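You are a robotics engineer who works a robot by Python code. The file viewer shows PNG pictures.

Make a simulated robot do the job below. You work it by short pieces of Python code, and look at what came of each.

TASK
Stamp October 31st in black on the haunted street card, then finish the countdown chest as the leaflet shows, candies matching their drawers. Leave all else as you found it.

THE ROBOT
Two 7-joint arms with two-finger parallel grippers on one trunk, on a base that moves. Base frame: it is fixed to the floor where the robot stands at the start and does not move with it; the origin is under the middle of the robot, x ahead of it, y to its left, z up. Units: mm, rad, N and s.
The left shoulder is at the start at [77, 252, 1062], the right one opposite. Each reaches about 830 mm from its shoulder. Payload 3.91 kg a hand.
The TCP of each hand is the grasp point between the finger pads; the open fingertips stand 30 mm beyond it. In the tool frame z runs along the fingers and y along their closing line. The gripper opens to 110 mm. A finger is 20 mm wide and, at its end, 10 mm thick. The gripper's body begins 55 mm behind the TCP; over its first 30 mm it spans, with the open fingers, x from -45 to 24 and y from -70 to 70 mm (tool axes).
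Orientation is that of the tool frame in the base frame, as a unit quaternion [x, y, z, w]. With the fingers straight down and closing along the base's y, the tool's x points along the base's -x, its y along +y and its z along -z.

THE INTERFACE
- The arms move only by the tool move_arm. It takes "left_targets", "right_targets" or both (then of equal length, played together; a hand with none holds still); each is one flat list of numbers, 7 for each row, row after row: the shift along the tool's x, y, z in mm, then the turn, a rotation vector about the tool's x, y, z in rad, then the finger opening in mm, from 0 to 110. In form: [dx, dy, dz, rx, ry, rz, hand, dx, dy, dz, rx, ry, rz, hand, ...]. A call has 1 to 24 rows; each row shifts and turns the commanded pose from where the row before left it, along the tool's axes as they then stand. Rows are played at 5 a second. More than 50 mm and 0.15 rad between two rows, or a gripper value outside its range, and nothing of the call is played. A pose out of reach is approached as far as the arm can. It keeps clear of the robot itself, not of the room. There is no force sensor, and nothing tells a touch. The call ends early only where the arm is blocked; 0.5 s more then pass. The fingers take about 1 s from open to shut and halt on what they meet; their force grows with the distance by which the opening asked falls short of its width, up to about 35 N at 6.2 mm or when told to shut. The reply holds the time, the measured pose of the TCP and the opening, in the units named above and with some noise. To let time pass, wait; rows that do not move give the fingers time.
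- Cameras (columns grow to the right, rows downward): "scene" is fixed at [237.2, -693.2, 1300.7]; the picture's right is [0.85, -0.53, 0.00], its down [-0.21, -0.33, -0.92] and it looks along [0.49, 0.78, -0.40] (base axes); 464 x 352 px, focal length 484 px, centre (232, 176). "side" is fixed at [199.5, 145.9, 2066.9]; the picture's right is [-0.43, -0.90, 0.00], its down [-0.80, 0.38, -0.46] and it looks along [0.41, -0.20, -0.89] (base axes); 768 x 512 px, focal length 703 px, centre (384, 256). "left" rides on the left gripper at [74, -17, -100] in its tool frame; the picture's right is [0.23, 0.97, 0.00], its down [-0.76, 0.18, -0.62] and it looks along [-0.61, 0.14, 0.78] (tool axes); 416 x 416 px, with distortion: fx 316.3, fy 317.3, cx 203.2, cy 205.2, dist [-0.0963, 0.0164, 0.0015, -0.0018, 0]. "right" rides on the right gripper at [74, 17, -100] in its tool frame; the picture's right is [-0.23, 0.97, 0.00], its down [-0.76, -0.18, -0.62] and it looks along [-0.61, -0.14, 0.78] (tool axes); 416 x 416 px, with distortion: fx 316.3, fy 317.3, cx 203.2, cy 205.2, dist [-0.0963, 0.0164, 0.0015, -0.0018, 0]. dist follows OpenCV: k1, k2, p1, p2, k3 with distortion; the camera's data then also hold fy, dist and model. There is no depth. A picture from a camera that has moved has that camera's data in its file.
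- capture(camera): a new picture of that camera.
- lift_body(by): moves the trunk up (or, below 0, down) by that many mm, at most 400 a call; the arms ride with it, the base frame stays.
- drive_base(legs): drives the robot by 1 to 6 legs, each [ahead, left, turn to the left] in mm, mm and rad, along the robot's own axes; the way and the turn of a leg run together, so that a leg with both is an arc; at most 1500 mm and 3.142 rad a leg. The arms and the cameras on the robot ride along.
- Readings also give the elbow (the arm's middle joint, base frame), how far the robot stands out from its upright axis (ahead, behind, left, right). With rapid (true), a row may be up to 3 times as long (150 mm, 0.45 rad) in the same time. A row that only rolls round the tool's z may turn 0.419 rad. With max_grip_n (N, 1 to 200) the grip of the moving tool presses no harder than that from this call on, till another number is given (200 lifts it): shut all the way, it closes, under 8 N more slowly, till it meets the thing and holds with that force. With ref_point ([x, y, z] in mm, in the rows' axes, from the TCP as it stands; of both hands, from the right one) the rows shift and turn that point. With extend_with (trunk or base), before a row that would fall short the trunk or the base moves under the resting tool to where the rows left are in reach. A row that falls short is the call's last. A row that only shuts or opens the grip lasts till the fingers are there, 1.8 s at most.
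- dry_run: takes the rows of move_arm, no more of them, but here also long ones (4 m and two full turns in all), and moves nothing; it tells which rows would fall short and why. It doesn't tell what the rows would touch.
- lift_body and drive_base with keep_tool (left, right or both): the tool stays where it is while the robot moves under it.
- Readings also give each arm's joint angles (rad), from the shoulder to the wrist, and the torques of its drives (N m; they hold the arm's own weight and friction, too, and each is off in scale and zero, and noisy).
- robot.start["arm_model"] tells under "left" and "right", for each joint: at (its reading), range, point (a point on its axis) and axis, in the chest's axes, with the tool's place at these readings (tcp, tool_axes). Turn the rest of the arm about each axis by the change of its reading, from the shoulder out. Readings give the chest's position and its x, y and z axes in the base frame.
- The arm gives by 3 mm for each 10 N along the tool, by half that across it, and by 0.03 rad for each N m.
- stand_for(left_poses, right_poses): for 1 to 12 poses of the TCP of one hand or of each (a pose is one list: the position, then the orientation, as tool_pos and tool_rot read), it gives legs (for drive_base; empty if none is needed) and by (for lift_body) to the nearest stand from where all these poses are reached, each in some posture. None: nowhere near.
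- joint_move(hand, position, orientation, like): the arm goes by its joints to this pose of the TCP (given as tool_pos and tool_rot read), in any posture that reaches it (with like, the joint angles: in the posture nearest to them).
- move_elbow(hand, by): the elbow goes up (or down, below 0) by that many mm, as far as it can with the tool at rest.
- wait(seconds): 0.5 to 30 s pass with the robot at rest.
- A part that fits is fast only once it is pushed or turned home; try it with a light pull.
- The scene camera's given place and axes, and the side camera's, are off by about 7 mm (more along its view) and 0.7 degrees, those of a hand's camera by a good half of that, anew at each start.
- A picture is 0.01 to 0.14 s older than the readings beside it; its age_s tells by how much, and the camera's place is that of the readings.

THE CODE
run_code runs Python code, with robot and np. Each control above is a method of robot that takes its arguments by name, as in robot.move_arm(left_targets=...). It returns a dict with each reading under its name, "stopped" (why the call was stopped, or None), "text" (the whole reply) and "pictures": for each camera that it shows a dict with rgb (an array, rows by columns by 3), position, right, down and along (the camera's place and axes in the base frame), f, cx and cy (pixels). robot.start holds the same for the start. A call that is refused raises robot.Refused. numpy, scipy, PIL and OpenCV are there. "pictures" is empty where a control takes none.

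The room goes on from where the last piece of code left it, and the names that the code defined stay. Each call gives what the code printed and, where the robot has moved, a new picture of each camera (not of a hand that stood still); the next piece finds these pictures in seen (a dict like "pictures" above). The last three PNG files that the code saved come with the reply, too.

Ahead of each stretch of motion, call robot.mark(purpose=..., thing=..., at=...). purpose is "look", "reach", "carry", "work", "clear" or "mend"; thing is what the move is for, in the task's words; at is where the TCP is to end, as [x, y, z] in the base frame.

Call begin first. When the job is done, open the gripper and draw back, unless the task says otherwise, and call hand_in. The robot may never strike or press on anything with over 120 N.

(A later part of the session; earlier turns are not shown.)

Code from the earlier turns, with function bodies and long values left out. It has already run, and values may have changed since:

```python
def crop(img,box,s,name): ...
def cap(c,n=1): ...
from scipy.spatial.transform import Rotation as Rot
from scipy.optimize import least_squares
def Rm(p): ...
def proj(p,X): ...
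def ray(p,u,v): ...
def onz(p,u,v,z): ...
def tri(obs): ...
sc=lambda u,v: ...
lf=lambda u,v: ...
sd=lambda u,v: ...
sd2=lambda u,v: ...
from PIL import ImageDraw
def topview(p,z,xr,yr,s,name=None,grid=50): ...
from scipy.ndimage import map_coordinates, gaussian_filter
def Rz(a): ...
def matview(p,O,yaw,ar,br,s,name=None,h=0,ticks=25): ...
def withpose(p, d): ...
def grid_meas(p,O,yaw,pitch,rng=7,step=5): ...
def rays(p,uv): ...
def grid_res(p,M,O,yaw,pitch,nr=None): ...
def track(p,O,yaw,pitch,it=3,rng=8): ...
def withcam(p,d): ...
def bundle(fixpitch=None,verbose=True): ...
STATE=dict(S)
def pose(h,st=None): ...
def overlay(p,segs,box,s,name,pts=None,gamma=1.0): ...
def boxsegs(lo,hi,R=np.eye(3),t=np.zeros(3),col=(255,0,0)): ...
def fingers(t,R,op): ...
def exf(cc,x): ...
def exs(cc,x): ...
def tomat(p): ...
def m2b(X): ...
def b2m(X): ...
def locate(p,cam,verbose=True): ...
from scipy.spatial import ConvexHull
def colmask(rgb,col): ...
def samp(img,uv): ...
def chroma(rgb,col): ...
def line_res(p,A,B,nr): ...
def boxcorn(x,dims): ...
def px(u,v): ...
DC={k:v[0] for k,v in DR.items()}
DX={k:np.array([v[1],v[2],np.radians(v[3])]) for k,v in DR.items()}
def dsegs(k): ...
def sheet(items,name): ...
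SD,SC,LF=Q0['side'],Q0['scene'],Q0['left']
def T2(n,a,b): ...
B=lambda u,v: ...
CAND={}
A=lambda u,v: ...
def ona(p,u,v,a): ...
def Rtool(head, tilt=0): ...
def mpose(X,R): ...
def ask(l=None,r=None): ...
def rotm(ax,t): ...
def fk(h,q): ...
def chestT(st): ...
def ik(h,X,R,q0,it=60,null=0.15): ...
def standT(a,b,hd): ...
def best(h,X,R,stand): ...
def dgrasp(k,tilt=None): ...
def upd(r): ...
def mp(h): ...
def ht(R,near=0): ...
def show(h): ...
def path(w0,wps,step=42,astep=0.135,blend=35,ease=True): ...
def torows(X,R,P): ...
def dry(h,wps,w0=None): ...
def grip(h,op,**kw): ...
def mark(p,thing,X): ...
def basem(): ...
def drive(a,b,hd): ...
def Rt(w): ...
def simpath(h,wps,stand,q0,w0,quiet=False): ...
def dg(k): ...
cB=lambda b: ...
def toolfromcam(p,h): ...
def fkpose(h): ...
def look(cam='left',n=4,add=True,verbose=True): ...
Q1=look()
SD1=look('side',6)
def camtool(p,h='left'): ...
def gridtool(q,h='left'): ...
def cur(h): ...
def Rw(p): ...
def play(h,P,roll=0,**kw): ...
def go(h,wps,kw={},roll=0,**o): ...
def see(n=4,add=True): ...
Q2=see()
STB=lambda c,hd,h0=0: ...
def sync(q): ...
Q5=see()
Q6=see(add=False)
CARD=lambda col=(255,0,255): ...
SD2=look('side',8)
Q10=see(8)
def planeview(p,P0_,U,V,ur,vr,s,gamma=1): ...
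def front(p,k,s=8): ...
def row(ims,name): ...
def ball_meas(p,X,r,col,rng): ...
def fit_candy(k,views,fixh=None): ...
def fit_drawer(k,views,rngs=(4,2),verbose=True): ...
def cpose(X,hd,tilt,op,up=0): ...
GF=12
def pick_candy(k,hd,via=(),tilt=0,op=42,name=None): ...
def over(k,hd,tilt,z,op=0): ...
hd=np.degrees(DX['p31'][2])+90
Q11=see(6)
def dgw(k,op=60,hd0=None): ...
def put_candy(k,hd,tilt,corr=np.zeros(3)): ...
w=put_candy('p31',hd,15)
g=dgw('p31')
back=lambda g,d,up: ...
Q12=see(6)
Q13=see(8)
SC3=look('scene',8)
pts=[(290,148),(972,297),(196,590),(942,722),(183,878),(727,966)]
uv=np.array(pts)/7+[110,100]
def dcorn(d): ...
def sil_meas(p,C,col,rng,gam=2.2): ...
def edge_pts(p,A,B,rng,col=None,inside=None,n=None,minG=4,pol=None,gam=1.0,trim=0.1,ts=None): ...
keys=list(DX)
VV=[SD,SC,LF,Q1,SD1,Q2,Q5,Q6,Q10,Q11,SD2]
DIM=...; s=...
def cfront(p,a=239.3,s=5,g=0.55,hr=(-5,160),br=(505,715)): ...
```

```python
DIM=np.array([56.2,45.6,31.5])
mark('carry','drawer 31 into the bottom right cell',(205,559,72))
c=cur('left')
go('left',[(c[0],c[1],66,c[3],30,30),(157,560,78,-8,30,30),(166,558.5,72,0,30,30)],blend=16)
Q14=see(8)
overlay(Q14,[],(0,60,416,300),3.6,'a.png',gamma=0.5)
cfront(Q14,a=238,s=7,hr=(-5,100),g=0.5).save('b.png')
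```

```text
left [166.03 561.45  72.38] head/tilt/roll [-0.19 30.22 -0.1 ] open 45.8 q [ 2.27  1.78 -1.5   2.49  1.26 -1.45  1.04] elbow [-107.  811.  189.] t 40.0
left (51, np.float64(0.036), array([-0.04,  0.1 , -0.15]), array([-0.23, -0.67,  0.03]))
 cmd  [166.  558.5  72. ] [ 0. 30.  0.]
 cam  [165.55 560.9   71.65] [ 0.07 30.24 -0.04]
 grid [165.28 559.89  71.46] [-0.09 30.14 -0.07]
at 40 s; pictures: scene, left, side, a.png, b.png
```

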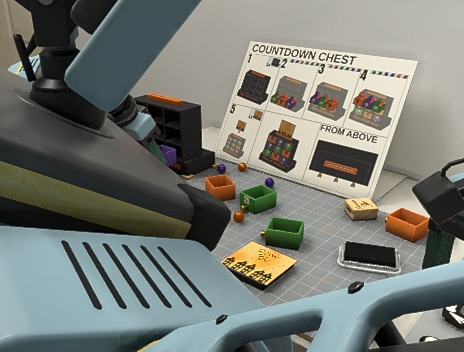

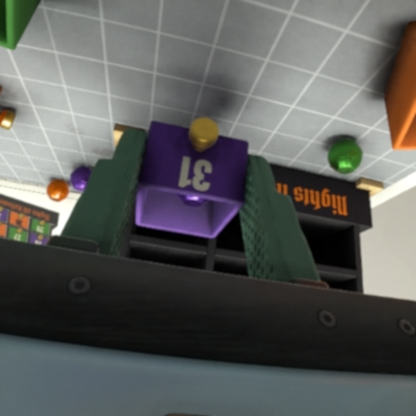

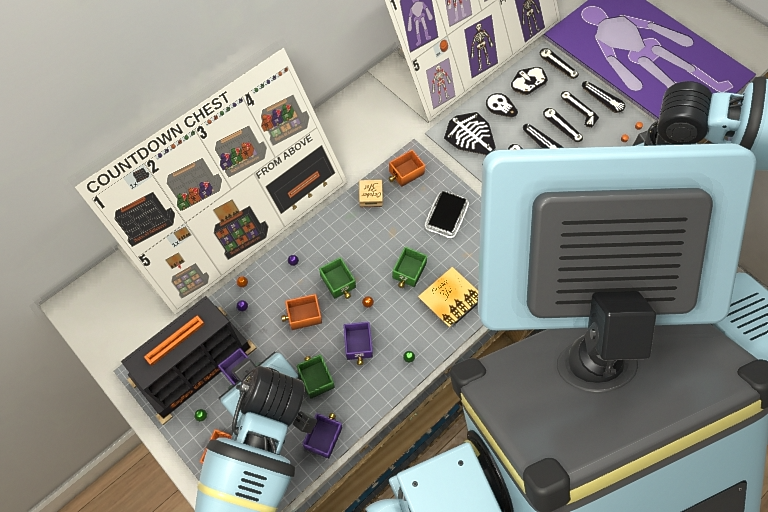

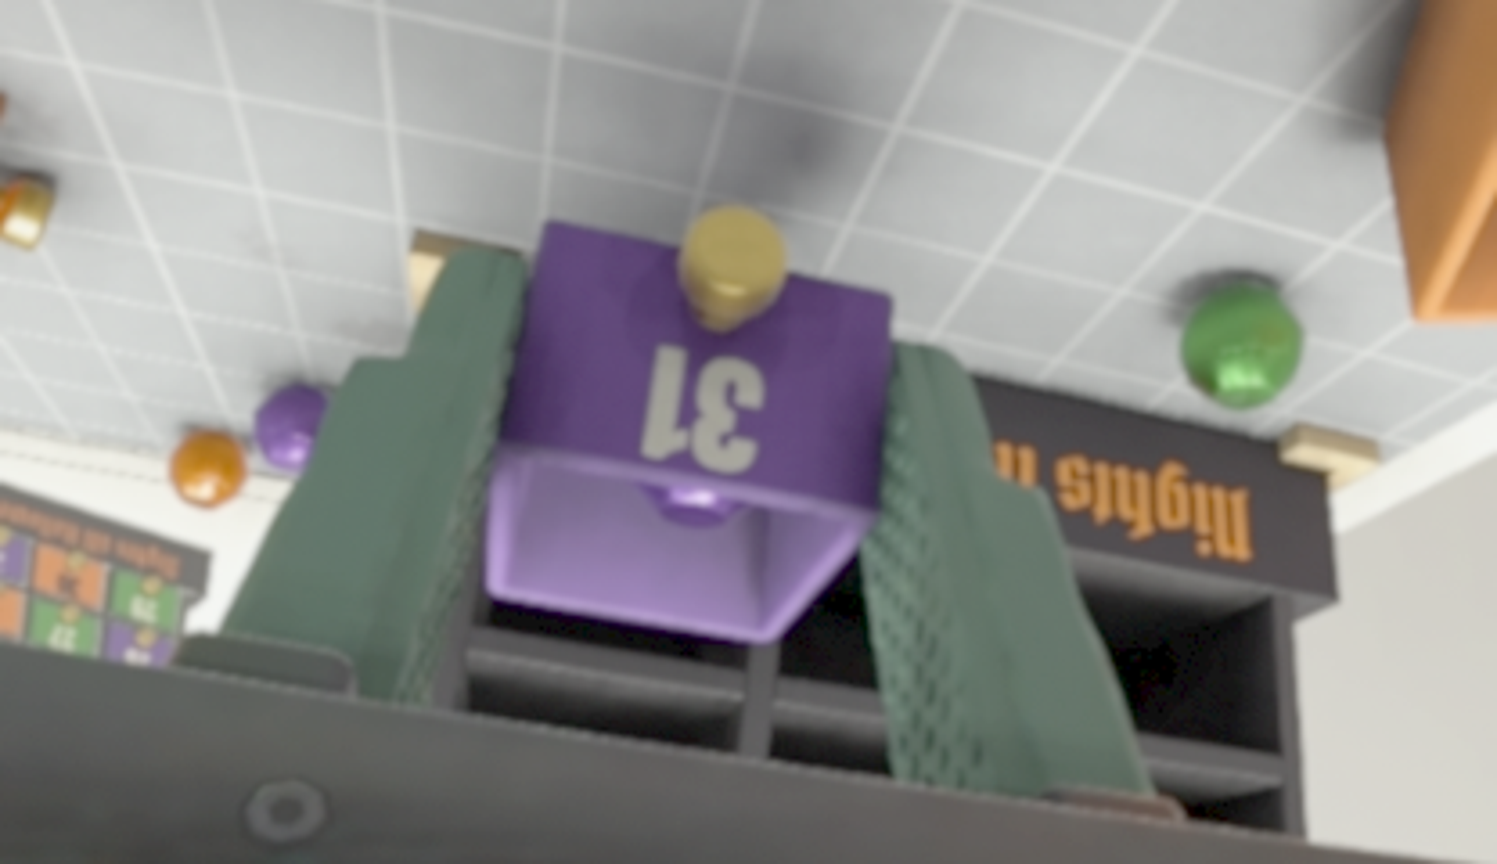

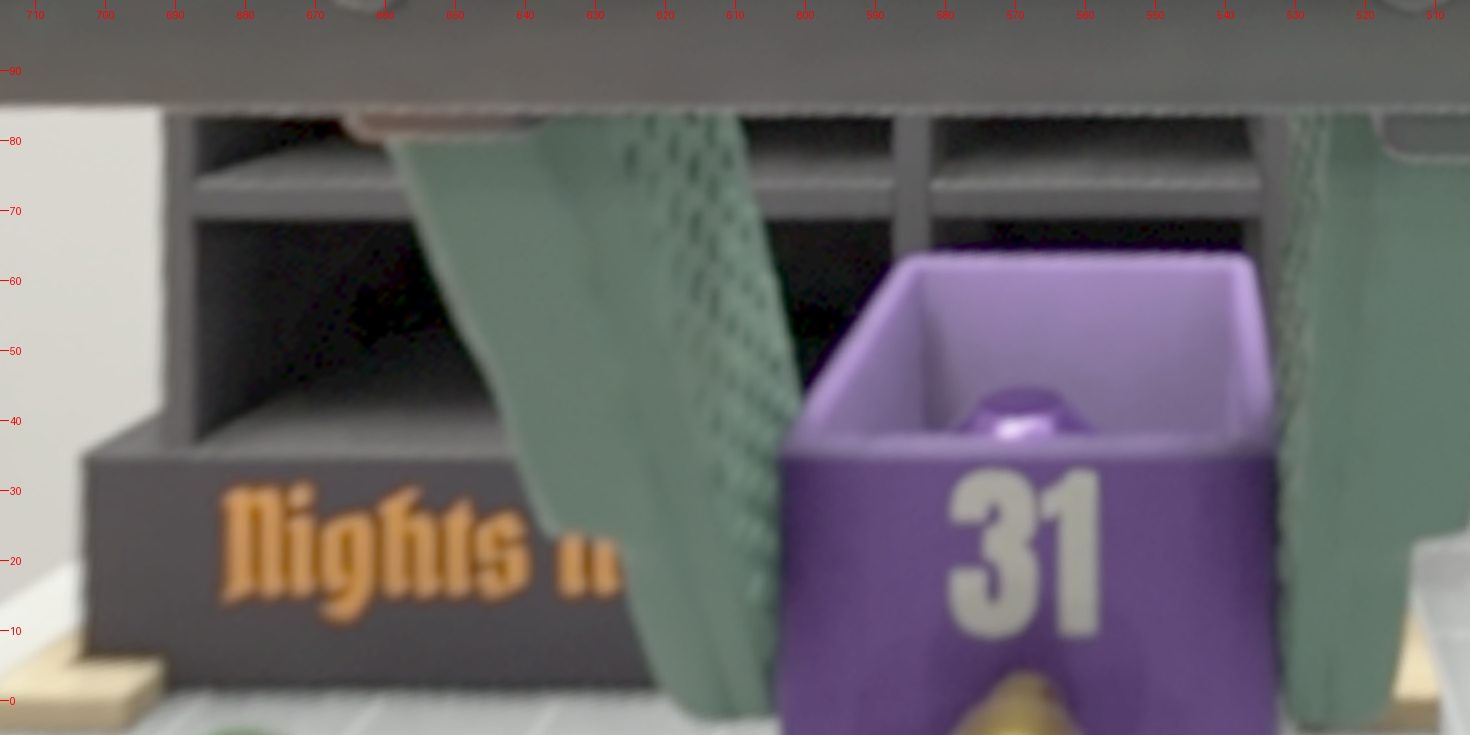

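```python
AF=237.8; CB={'R':558.7,'M':611.1,'L':663.5}; CH=[35.2,73.7,112.2]
def cellsegs():
    sg=[]
    for b in CB.values():
        for h in CH: sg+=boxsegs((AF,b-23.7,h),(AF+0.01,b+23.7,h+33.9),col=(0,255,255))
    return sg
def lin_edges(p,A,B,ts,rng,pol,inside):
    return edge_pts(p,A,B,rng,None,inside=inside,gam=2.2,minG=0.25,pol=pol,ts=ts)
def fit_inhand(q,T0,verbose=True):
    # T0: (t,R) of the drawer's front bottom middle in the mat frame
    t0,R0=T0; C0=dcorn(DIM); x=np.zeros(6)
    E=[(0,1,[.08,.14,.2,.26,.74,.8,.86,.92]),(4,5,np.linspace(.1,.9,10)),(2,4,np.linspace(.45,.92,6)),(3,5,np.linspace(.2,.92,8)),(0,2,[.06,.1,.14]),(1,3,[.06,.1,.14])]
    W=lambda x:C0@(R0@Rot.from_rotvec(x[3:]).as_matrix()).T+t0+R0@x[:3]
    for rng in (4,2):
        C=W(x); ms=[]
        for i,j,ts in E:
            e=lin_edges(q,C[i],C[j],ts,rng,None,proj(q,C.mean(0))[0])
            if e: ms.append((i,j,rays(q,np.array(e))))
        def f(x):
            C=W(x); return np.concatenate([line_res(q,C[i],C[j],nr)/0.5 for i,j,nr in ms]+[x[:3]/[1.0,1,0.7],x[3:]/[0.004,0.02,0.008]])
        s=least_squares(f,x,loss='soft_l1',x_scale=[1,1,1,.01,.01,.01]); x=s.x
    if verbose: print(' in-hand change',x[:3],np.degrees(x[3:]),'res',[ (line_res(q,W(x)[i],W(x)[j],nr)).mean().round(2) for i,j,nr in ms])
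    return t0+R0@x[:3],R0@Rot.from_rotvec(x[3:]).as_matrix()
def totool(q,T): X,R=gridtool(q); return R.T@(T[0]-X),R.T@T[1]
def fromtool(q,T): X,R=gridtool(q); return X+R@T[0],R@T[1]
def drep(T):
    t,R=T; print(' drawer front-bottom',t,'back-bottom',t+R@[DIM[0],0,0],'ypr',Rot.from_matrix(R).as_euler('ZYX',degrees=True))
def dsg(T): return boxsegs((0,-DIM[1]/2,0),(DIM[0],DIM[1]/2,DIM[2]),T[1],T[0],(255,255,0))
T13=fit_inhand(Q13,(np.array([159.3,574.6,0]),Rz(np.radians(-62.9)))); drep(T13); IH=totool(Q13,T13); print(IH[0])
T14=fit_inhand(Q14,fromtool(Q14,IH)); drep(T14)
go('left',[(175,557.2,73.0,0.1,29.9,30)],step=8)
Q15=see(8); T15=fit_inhand(Q15,fromtool(Q15,IH)); drep(T15)
overlay(Q15,dsg(T15)+cellsegs(),(100,100,400,300),5,'a.png',gamma=0.5);
```

```text
in-hand change [-0.89 -0.23  0.14] [-0.06  0.11 -0.05] res [np.float64(-0.16), np.float64(-0.01), np.float64(-0.11), np.float64(-0.12), np.float64(0.0), np.float64(0.19)]
 drawer front-bottom [158.69 575.29   0.14] back-bottom [184.25 525.24   0.04] ypr [-62.95   0.11  -0.06]
[14.92  0.29 33.09]
 in-hand change [ 0.58  0.1  -0.43] [ 0.02 -0.26 -0.03] res [np.float64(0.03), np.float64(0.06), np.float64(-0.09), np.float64(0.17), np.float64(0.06), np.float64(-0.29)]
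 drawer front-bottom [169.57 560.22  34.92] back-bottom [225.76 560.07  35.3 ] ypr [-0.16 -0.39 -0.02]
left [174.53 558.48  72.48] head/tilt/roll [-0.3  30.23 -0.07] open 45.8 q [ 2.26  1.76 -1.5   2.46  1.26 -1.44  1.04] elbow [-94. 809. 192.] t 41.1
left (51, np.float64(0.039), array([-0.  ,  0.03,  0.14]), array([-1.15,  0.81,  1.06]))
 cmd  [175.  557.2  73. ] [ 0.1 29.9  0. ]
 cam  [175.53 557.51  72.26] [-0.26 30.16 -0.09]
 grid [174.32 558.6   73.26] [-0.12 30.13 -0.09]
 in-hand change [ 0.01 -0.16 -0.07] [0.01 0.04 0.28] res [np.float64(0.06), np.float64(0.08), np.float64(-0.27), np.float64(0.2), np.float64(1.19), np.float64(-0.67)]
 drawer front-bottom [178.03 558.67  37.08] back-bottom [234.23 558.78  37.15] ypr [ 0.12 -0.07 -0.05]
at 41 s; pictures: scene, left, side, a.png
```

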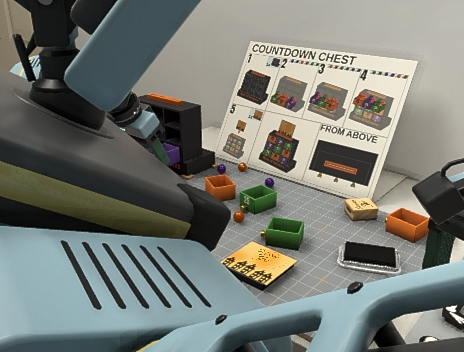

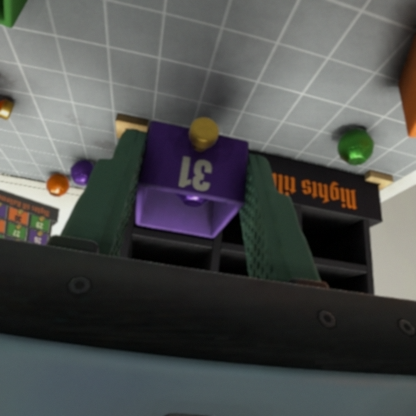

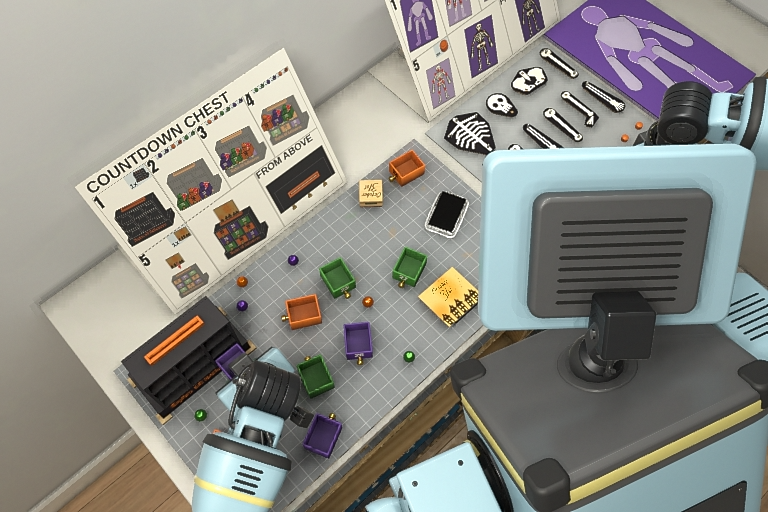

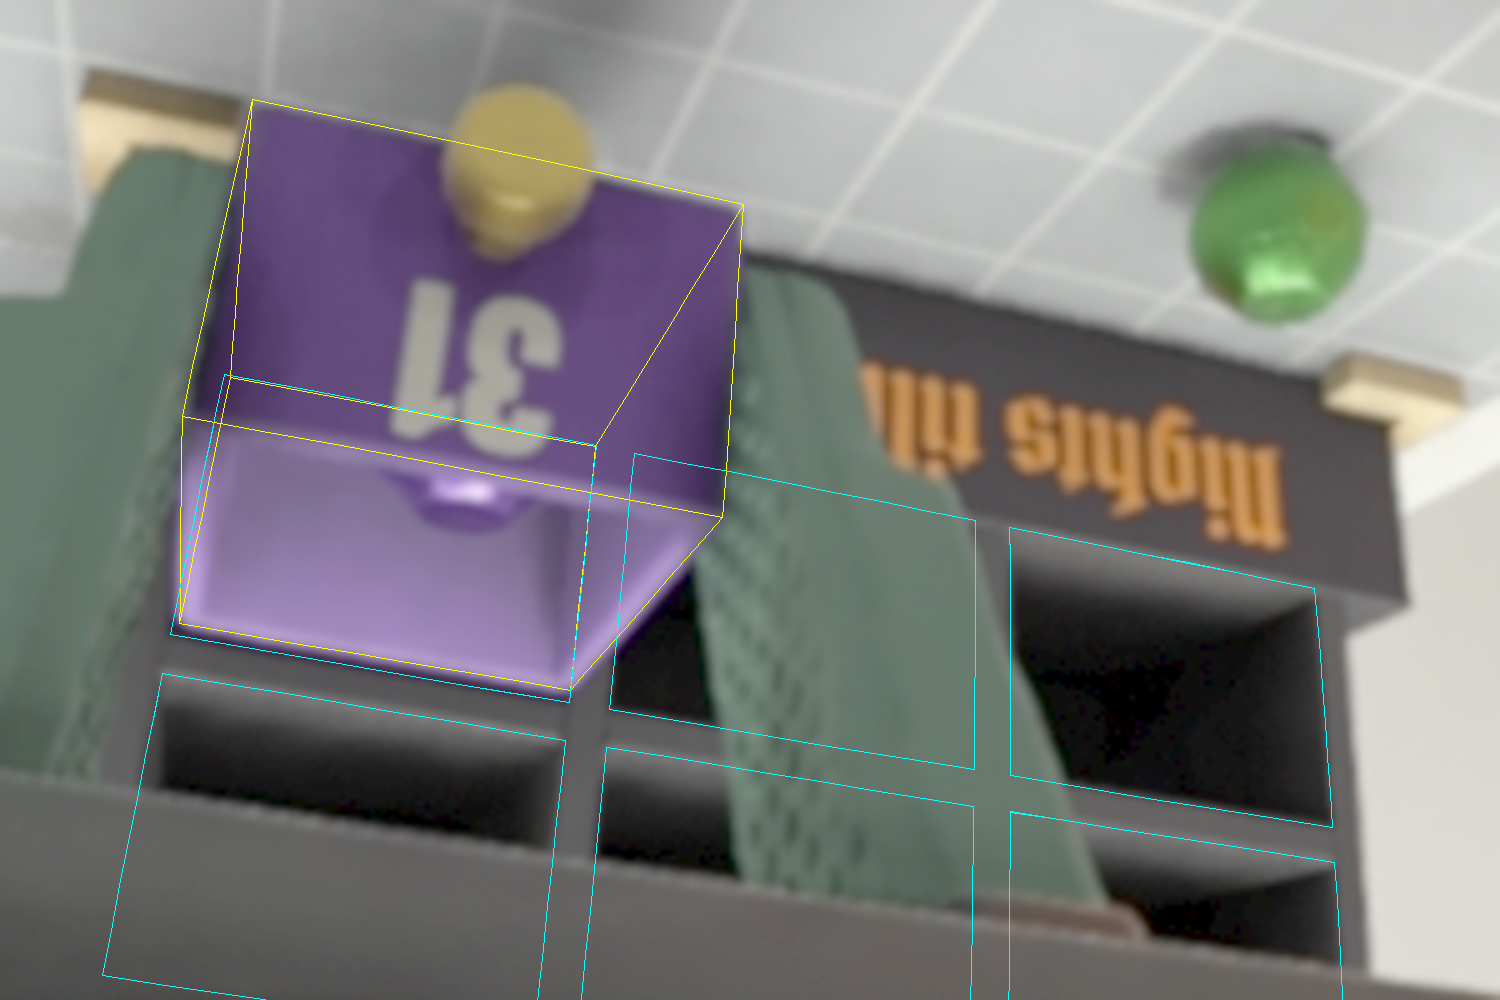

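```python
A=lambda u,v:(110+u/9,285+v/9); B=lambda u,v:(125+u/12,85+v/12)
for n,a,b in [('top FR',(1082,333),(668,316)),('top BR',(864,100),(912,243)),('top FL',(303,942),(76,166))]: print(n,*tri([(SD,*A(*a)),(SC3,*B(*b))]))
mark('work','slide drawer 31 into its cell',(212,558.7,72))
c=cur('left'); tq0=np.array(STATE['left_joint torques'])
play('left',np.array([(a,557.2,72.3,0.1,29.9,30) for a in (177,181,187,195,203,209,212)])); show('left')
Q16=see(8); T16=fit_inhand(Q16,fromtool(Q16,IH)); drep(T16); print(np.array(STATE['left_joint torques'])-tq0)
overlay(Q16,dsg(T16)+cellsegs(),(100,100,416,300),4.7,'a.png',gamma=0.5);
```

```text
top FR [235.27 528.56 150.46] [[-0.0, -0.1], [-0.0, 0.0]]
top BR [297.68 529.9  149.96] [[-0.0, -0.2], [-0.2, 0.1]]
top FL [237.29 690.56 149.37] [[-0.0, -0.1], [-0.0, 0.0]]
left [212.68 559.89  71.68] head/tilt/roll [ 0.18 30.01 -0.04] open 45.8 q [ 2.23  1.67 -1.49  2.33  1.24 -1.42  1.01] elbow [-71. 799. 193.] t 42.8
left (29, np.float64(0.046), array([-0.02,  0.05,  0.08]), array([ 0.31, -1.85,  0.76]))
 cmd  [212.  557.2  72.3] [ 0.1 29.9  0. ]
 cam  [212.4  559.63  71.65] [ 0.18 30.   -0.05]
 grid [212.65 557.92  72.31] [ 0.26 29.95 -0.07]
 in-hand change [-1.08  0.26  0.86] [ 0.04  3.86 -0.23] res [np.float64(0.07), np.float64(-0.11), np.float64(0.63), np.float64(0.36), np.float64(0.05), np.float64(-0.55)]
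 drawer front-bottom [215.16 558.45  37.05] back-bottom [271.23 558.43  33.21] ypr [-0.02  3.92 -0.01]
[ 1.38  0.37  0.7   0.23  0.03 -0.1  -0.01]
at 43 s; pictures: scene, left, side, a.png
```

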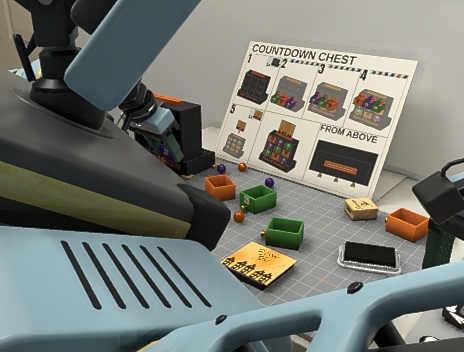

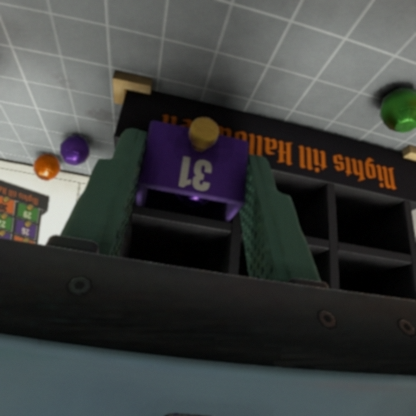

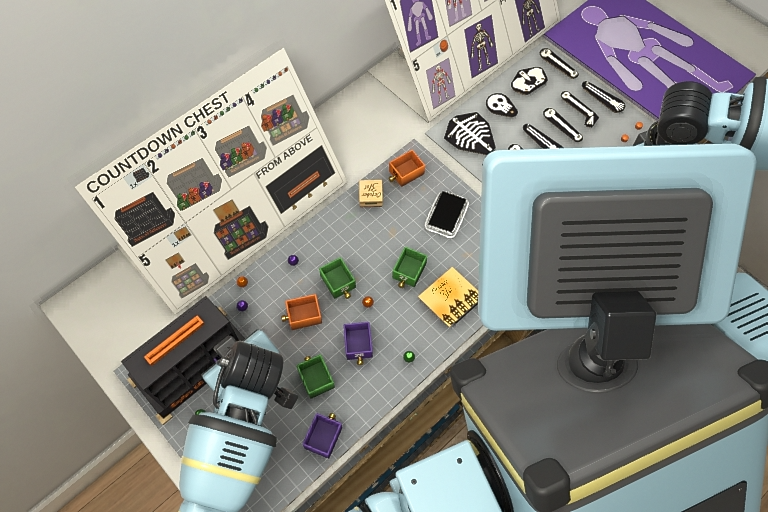

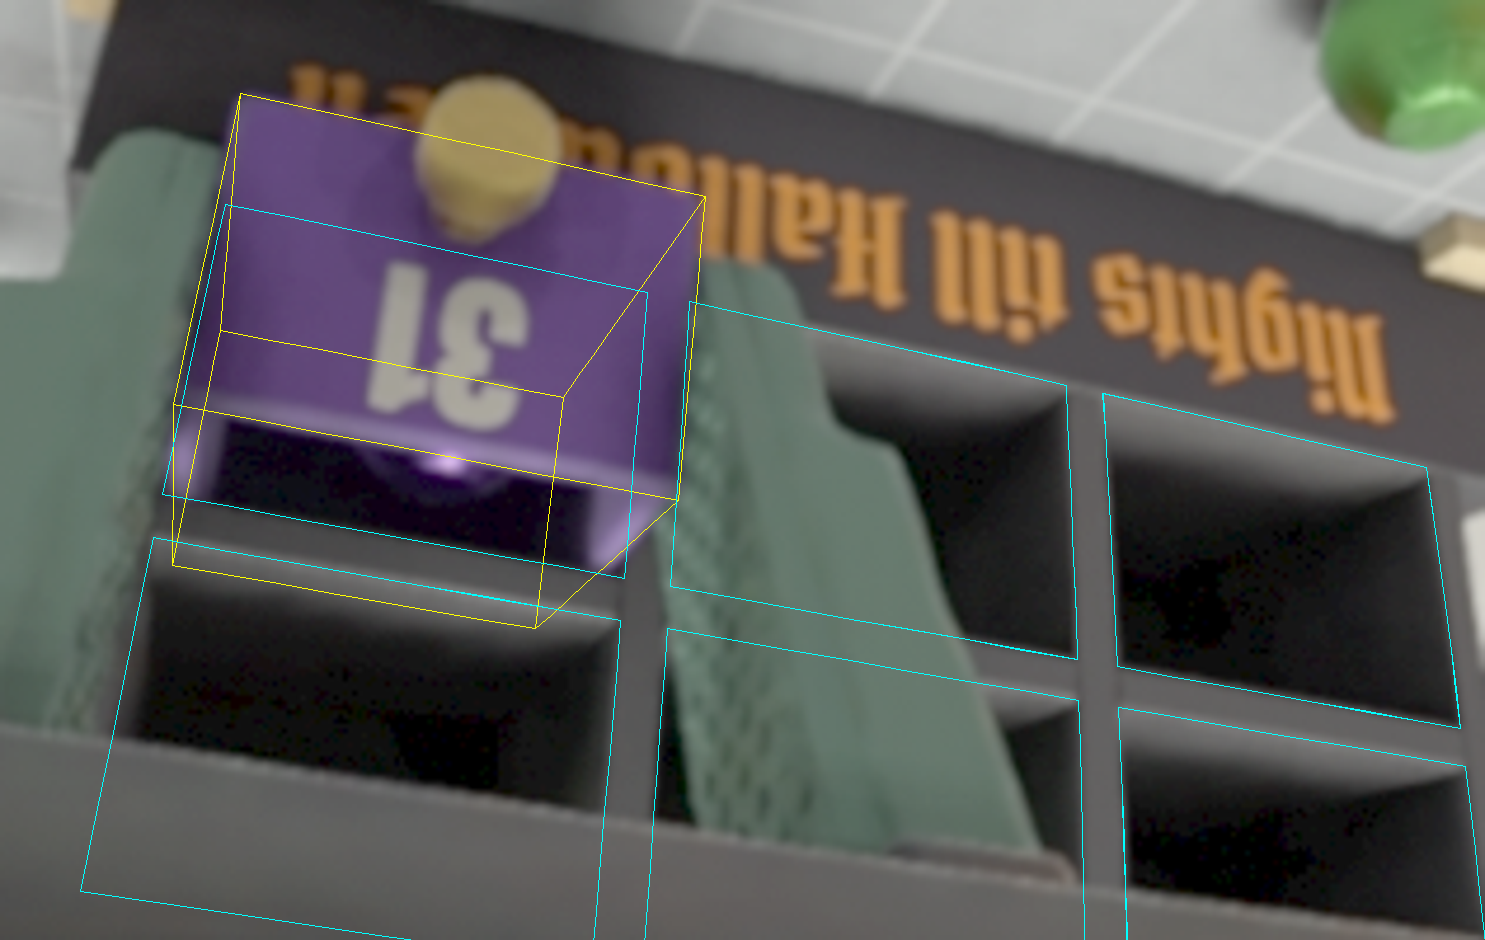

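```python
def push_home(aend,dz=-0.6,wide=54):
    c=cur('left'); W=lambda a,op,dz=dz:np.r_[a,c[1],c[2]+dz,c[3],c[4],op]
    a0=c[0]
    play('left',np.array([W(a0,wide),W(a0,wide),W(a0-10,wide),W(a0-21,wide),W(a0-25,wide),W(a0-25,36),W(a0-25,25),W(a0-21,25),W(a0-14,25),W(a0-7,25),W(aend-3,25),W(aend,25),W(aend,25)])); show('left')
def drawer_a(q,col,row,ts=(.3,.34,.38,.62,.66,.7)):
    return None
mark('work','push drawer 31 home',(214,558.7,72))
tq0=np.array(STATE['left_joint torques'])
push_home(214.0)
Q17=see(8); print(np.array(STATE['left_joint torques'])-tq0)
T=(np.array([AF,CB['R'],CH[0]]),np.eye(3))
overlay(Q17,dsg(T)+cellsegs(),(80,80,416,300),4.4,'a.png',gamma=0.5);
```

```text
left [213.95 557.93  70.68] head/tilt/roll [ 0.21 29.91  0.08] open 25.0 q [ 2.21  1.67 -1.47  2.33  1.24 -1.42  1.02] elbow [-70. 801. 195.] t 47.5
left (36, np.float64(0.041), array([-0.06,  0.13,  0.15]), array([ 0.93, -0.69, -0.61]))
 cmd  [214.  557.2  71.7] [ 0.1 29.9  0. ]
 cam  [212.57 557.69  72.04] [ 0.12 29.99 -0.03]
 grid [213.35 557.26  71.16] [ 0.27 29.86 -0.08]
[ 0.86 -0.05  0.35 -0.55 -0.23  0.19 -0.05]
at 48 s; pictures: scene, left, side, a.png
```

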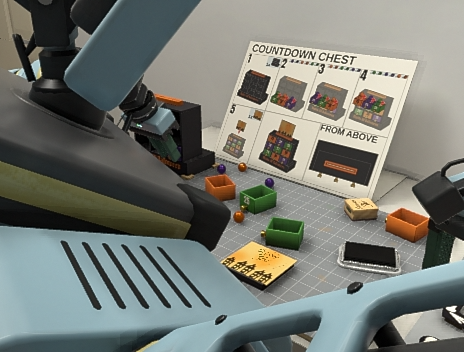

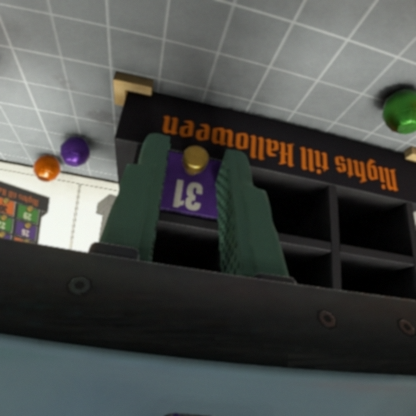

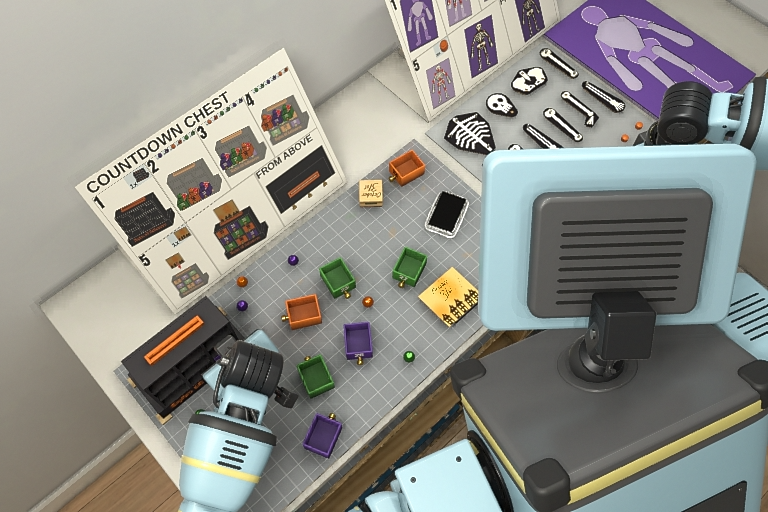

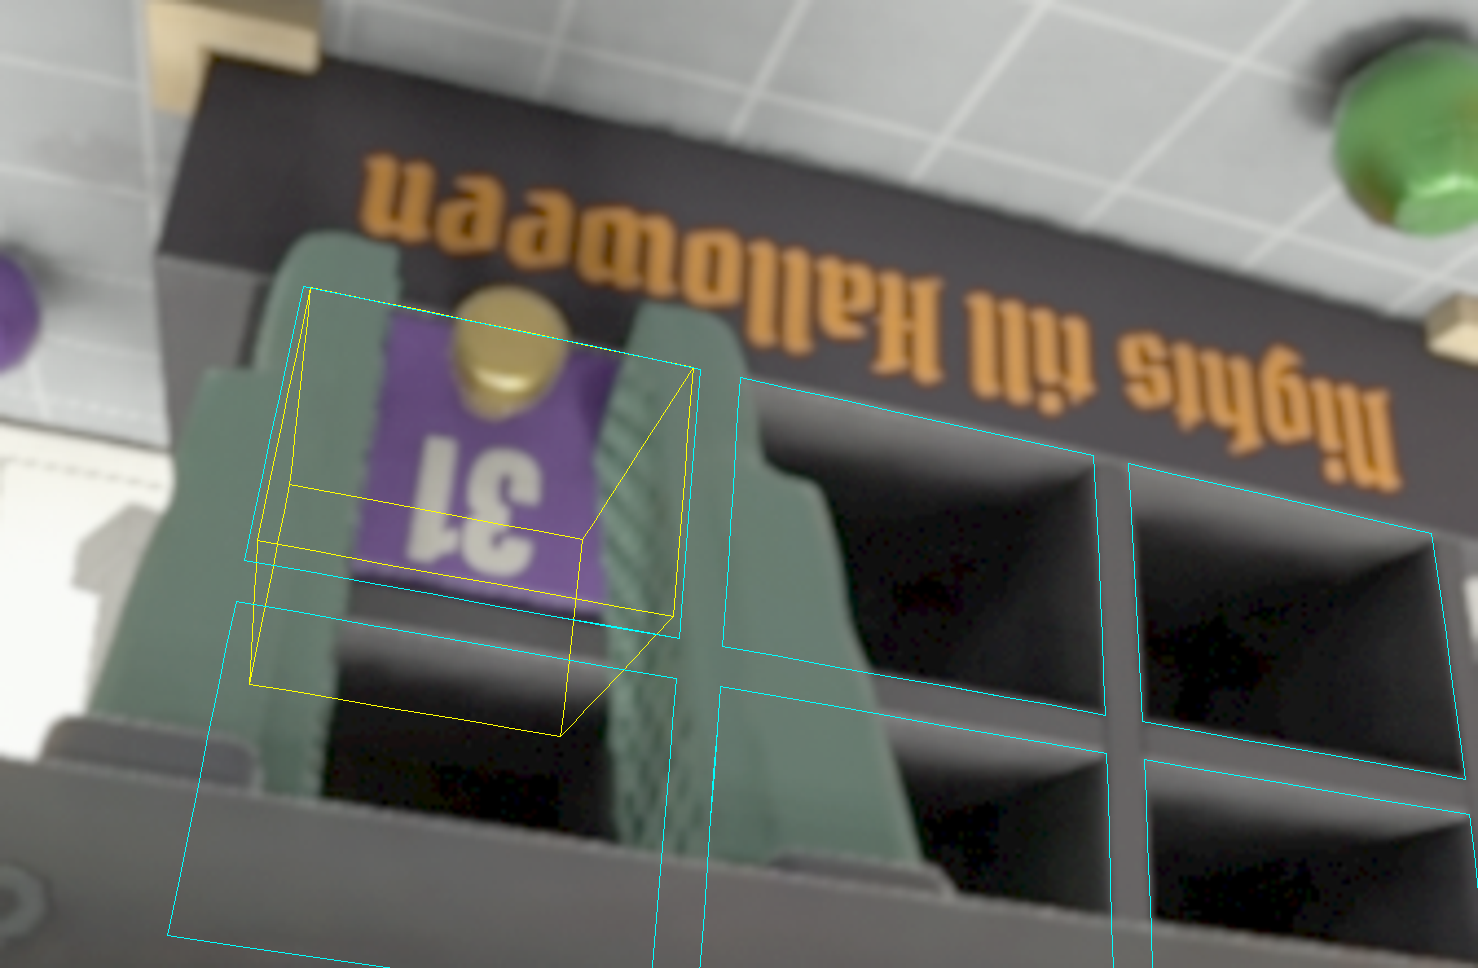

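```python
tq1=np.array(STATE['left_joint torques'])
c=cur('left'); play('left',np.array([c+[1.3,0,0,0,0,0]]*2)); show('left')
Q18=see(8,add=False); print(np.array(STATE['left_joint torques'])-tq1)
row([cfront(q,a=AF,s=7,hr=(15,80),br=(515,605),g=0.5) for q in (Q17,Q18)],'a.png')
```

```text
left [214.09 557.68  70.88] head/tilt/roll [ 0.18 29.79 -0.01] open 25.0 q [ 2.21  1.67 -1.47  2.33  1.24 -1.42  1.02] elbow [-68. 801. 195.] t 48.0
left (35, np.float64(0.043), array([-0.07,  0.12,  0.13]), array([ 0.93, -0.55, -0.53]))
 cmd  [215.3 557.2  71.7] [ 0.1 29.9  0. ]
 cam  [212.69 557.49  72.22] [ 0.09 29.93 -0.02]
 grid [213.48 557.14  71.43] [ 0.22 29.8  -0.09]
[ 0.36  0.07 -0.18 -0.52 -0.21  0.05 -0.05]
at 48 s; pictures: scene, side, a.png
```

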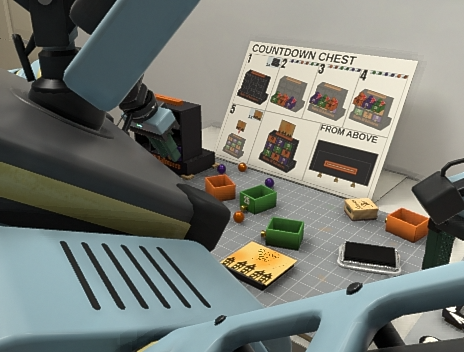

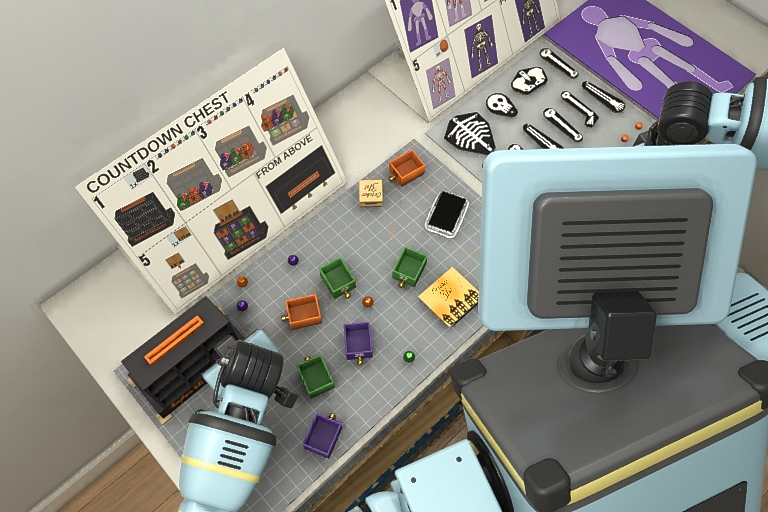

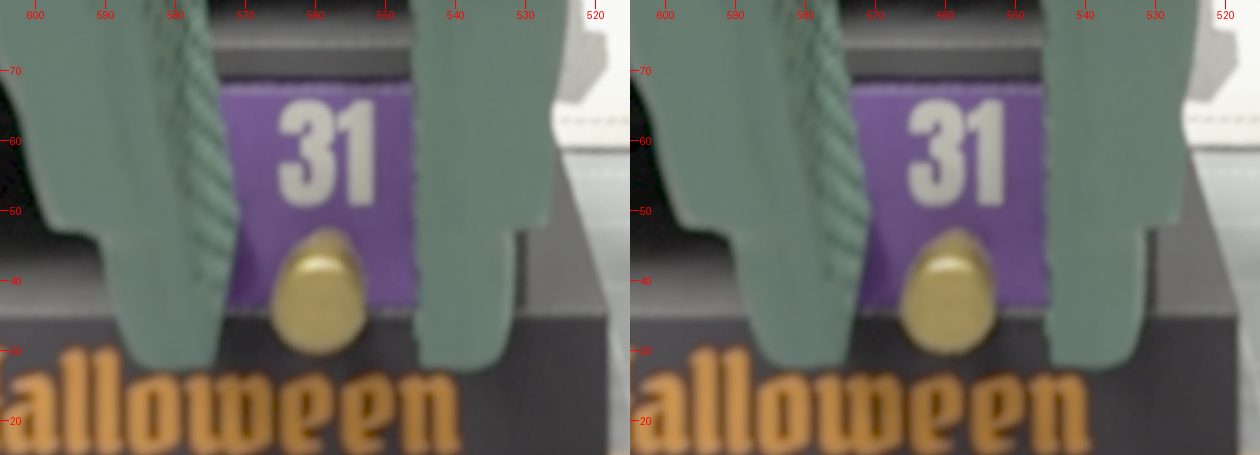

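```python
DONE=['p31']
def retreat(op=30,d=28):
    c=cur('left'); return (c[0]-d,c[1],c[2]+4,c[3],c[4],op)
def pick_candy(k,hd,via=(),tilt=0,op=42,close=True,up=50):
    c=CAND[k]; w=cpose(c,hd,tilt,op,-1 if tilt<5 else 0.5); mark('reach',{'p':'purple','g':'green','o':'orange'}[k[0]]+' candy',w)
    u=w.copy(); u[2]+=up; m=w.copy(); m[2]+=6
    P=np.vstack([path(cur('left'),list(via)+[u,m],blend=22),w])
    play('left',P); show('left'); q=see()
    X,R=gridtool(q); c0=CAND[k].copy(); fit_candy(k,[q],10); e=R.T@(CAND[k]-X); print(' candy in tool',e)
    if close and abs(e[0])<4 and abs(e[1])<4 and 21<e[2]<27.5:
        grip('left',8,max_grip_n=GF)
    else: print('NOT CLOSED')
    return q
dry('left',[retreat(),(170,470,88,0,12,40),(158,309,84,5,0,42),(158,309,34,5,0,42),(158,309,84,5,0,42),over('oL',26.6,15,60),over('oL',26.6,15,20),over('oL',26.6,15,60),back(dgw('oL'),12,36),dgw('oL'),(160,611,75,0,30,30)])
q=pick_candy('o_mid',5,[retreat(),(172,470,88,0,14,40)])
```

```text
12 rows: every row is in reach
left [158.3  309.85  33.78] head/tilt/roll [ 4.95  0.11 -0.02] open 41.9 q [ 2.22  0.83 -1.58  2.07  1.65 -1.59  1.66] elbow [128. 616. 215.] t 50.4
left (16, np.float64(0.023), array([-0.02,  0.03,  0.1 ]), array([-0.5 , -0.54,  1.25]))
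 cmd  [158.48 308.66  34.  ] [5. 0. 0.]
 cam  [159.29 308.2   31.92] [ 5.01  0.12 -0.06]
 grid [158.7  307.76  33.12] [ 5.11  0.09 -0.07]
o_mid [158.69 308.76  10.     9.82] [7]
 candy in tool [-0.05  1.03 23.12]
left [159.28 310.28  32.38] head/tilt/roll [ 4.95  0.11 -0.02] open 20.3 q [ 2.22  0.84 -1.58  2.07  1.65 -1.59  1.66] elbow [128. 616. 215.] t 52.5
at 53 s; pictures: scene, left, side
```

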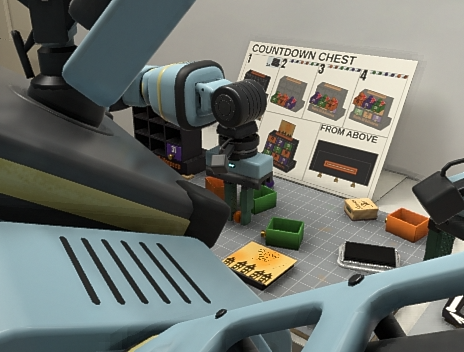

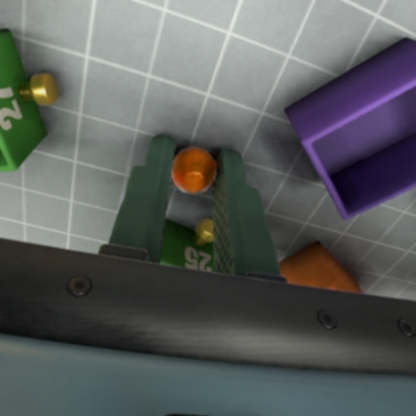

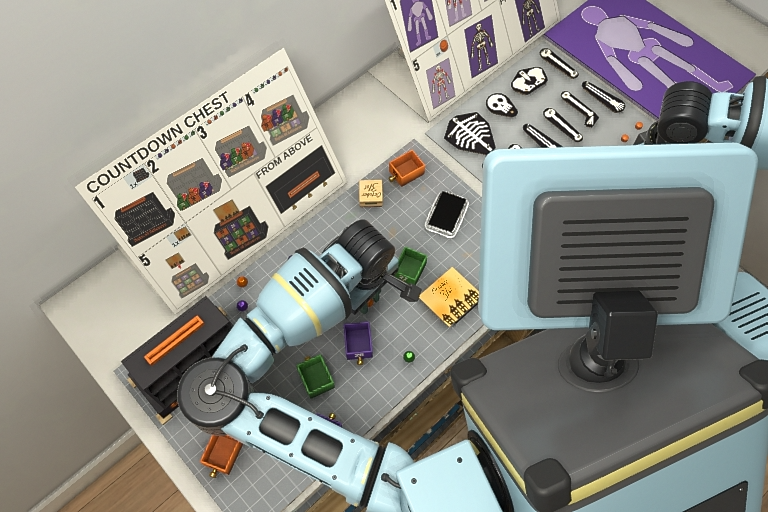

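```python
def carry_candy(k,hd,tilt,via=(),lift=86,name=None):
    mark('carry',name,over(k,hd,tilt,19.5)); c=cur('left'); op=c[5]
    go('left',[(c[0],c[1],lift,c[3],c[4],op)]+list(via)+[over(k,hd,tilt,62,op),over(k,hd,tilt,46,op)],blend=20)
    q=see(6); X,R=gridtool(q); old=DX[k].copy(); fit_drawer(k,[q]); new=DX[k].copy()
    if np.linalg.norm(new[:2]-old[:2])<2.5: DX[k]=old
    e=Rz(DX[k][2]).T@(X+24*R[:,2]-np.r_[DX[k][:2],46]); print(' candy off the middle',e)
    overlay(q,dsegs(k),(0,0,416,300),2.5,'a.png',gamma=0.7)
    return q,e
hd=np.degrees(DX['oL'][2])+90
q,e=carry_candy('oL',hd,8,name='orange candy into drawer 30')
```

```text
left [118.3  665.05  70.68] head/tilt/roll [26.44  7.9  -0.33] open 20.3 q [ 2.36  1.93 -1.51  2.26  1.56 -1.77  1.11] elbow [-153.  818.  174.] t 55.1
left (29, np.float64(0.07), array([-0.03,  0.1 ,  0.1 ]), array([0.22, 0.43, 0.27]))
 cmd  [118.79 662.5   69.77] [26.62  8.    0.  ]
 cam  [120.12 663.82  70.75] [26.54  7.92 -0.28]
 grid [120.1  664.32  70.86] [26.64  7.81 -0.26]
oL [122.07 664.34] -63.6 moved [0.29 0.34] -0.2 54 0.3
 candy off the middle [-0.94  1.9   1.08]
at 55 s; pictures: scene, left, side, a.png
```

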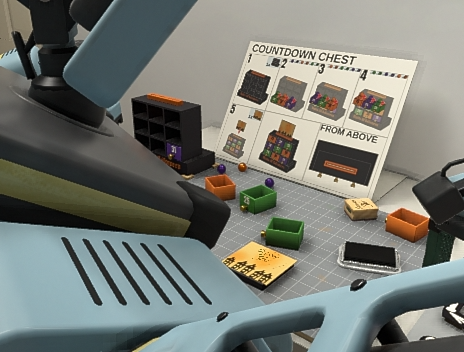

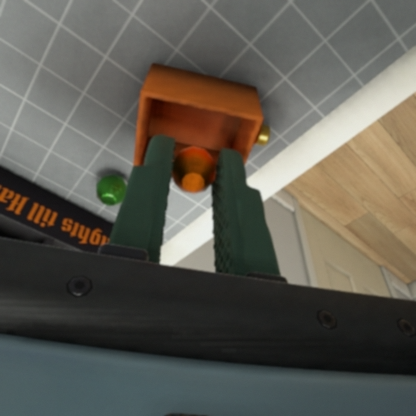

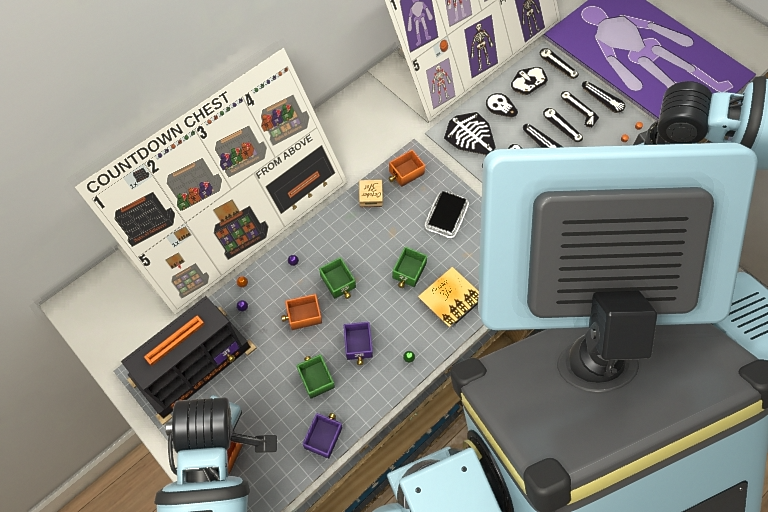

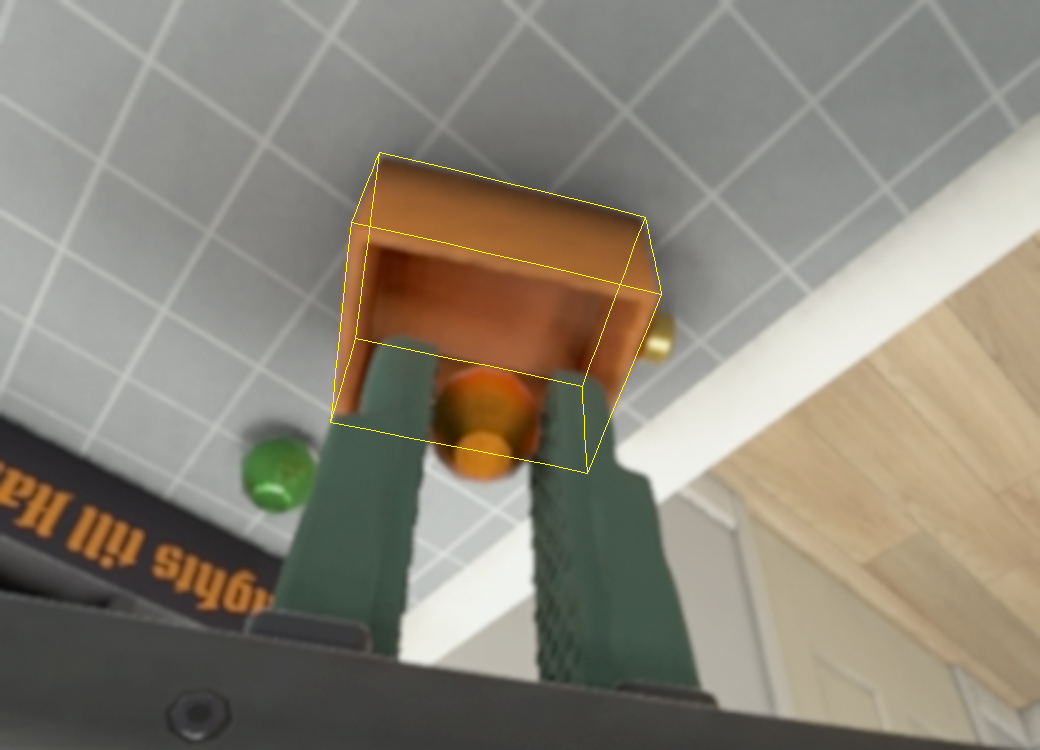

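```python
def swing(k,w,g,name,mid=None):
    mark('reach',name,g); pre=back(g,12,38)
    if mid is None:
        mid=(w+pre)/2; mid[2]=82; mid[4]=22; mid[5]=50
    go('left',[(w[0],w[1],76,w[3],w[4],24.5),mid,pre,g],blend=14)
    q=see(6); X,R=gridtool(q)
    T=(np.r_[DX[k][:2],0]+Rz(DX[k][2])@[-DIM[0]/2,0,0],Rz(DX[k][2]))
    T=fit_table(q,T); e=T[1].T@(X-T[0]); print(' tcp in drawer frame',e,'yaw diff',(ht(R,0)[0]-np.degrees(np.arctan2(T[1][1,0],T[1][0,0]))+180)%360-180)
    DX[k]=np.r_[(T[0]+T[1]@[DIM[0]/2,0,0])[:2],np.arctan2(T[1][1,0],T[1][0,0])]
    overlay(q,dsg(T),(0,40,416,300),3,'a.png',gamma=0.6)
    return q,T
def fit_table(q,T0):
    t0,R0=T0; C0=dcorn(DIM); x=np.zeros(3)
    E=[(0,1,[.08,.14,.2,.26,.74,.8,.86,.92]),(4,5,np.linspace(.1,.9,10)),(2,4,np.linspace(.2,.92,6)),(3,5,np.linspace(.2,.92,8)),(0,2,np.linspace(.1,.9,6)),(1,3,np.linspace(.1,.9,6))]
    W=lambda x:C0@(R0@Rz(x[2])).T+t0+R0@[x[0],x[1],0]
    for rng in (5,2.5):
        C=W(x); ms=[]
        for i,j,ts in E:
            e=lin_edges(q,C[i],C[j],ts,rng,None,proj(q,C.mean(0))[0])
            if e: ms.append((i,j,rays(q,np.array(e))))
        def f(x):
            C=W(x); return np.concatenate([line_res(q,C[i],C[j],nr)/0.5 for i,j,nr in ms]+[x/[1.0,1,0.02]])
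        x=least_squares(f,x,loss='cauchy',x_scale=[1,1,.01]).x
    print(' table fit change',x[:2],np.degrees(x[2]).round(2),[ float(np.median(line_res(q,W(x)[i],W(x)[j],nr)).round(2)) for i,j,nr in ms])
    return t0+R0@[x[0],x[1],0],R0@Rz(x[2])
w=put_candy('oL',hd,8,corr=-Rz(DX['oL'][2])@e*[0.6,0.6,0])
q,T=swing('oL',w,dgw('oL'),'drawer 30')
```

```text
left [118.46 663.53  42.18] head/tilt/roll [26.59  7.94 -0.23] open 25.1 q [ 2.35  1.95 -1.59  2.28  1.5  -1.7   1.11] elbow [-160.  817.  174.] t 56.7
left [106.53 692.81  33.58] head/tilt/roll [-63.46  30.24   0.29] open 59.7 q [ 2.58  2.21 -1.74  2.06  1.84 -1.53 -0.87] elbow [-232.  802.  114.] t 60.2
left (27, np.float64(0.03), array([0.15, 0.01, 0.19]), array([-0.88, -0.84, -0.2 ]))
 cmd  [107.66 692.16  35.  ] [-63.38  30.     0.  ]
 cam  [107.48 693.04  34.34] [-63.45  30.2    0.18]
 grid [106.92 692.53  33.89] [-63.26  30.07   0.24]
 table fit change [ 0.64 -0.03] 0.28 [1.04, -0.11, 0.13, -0.09, 0.28, -0.52]
 tcp in drawer frame [-4.71 -0.45 33.89] yaw diff -0.15919739165033775
at 60 s; pictures: scene, left, side, a.png
```

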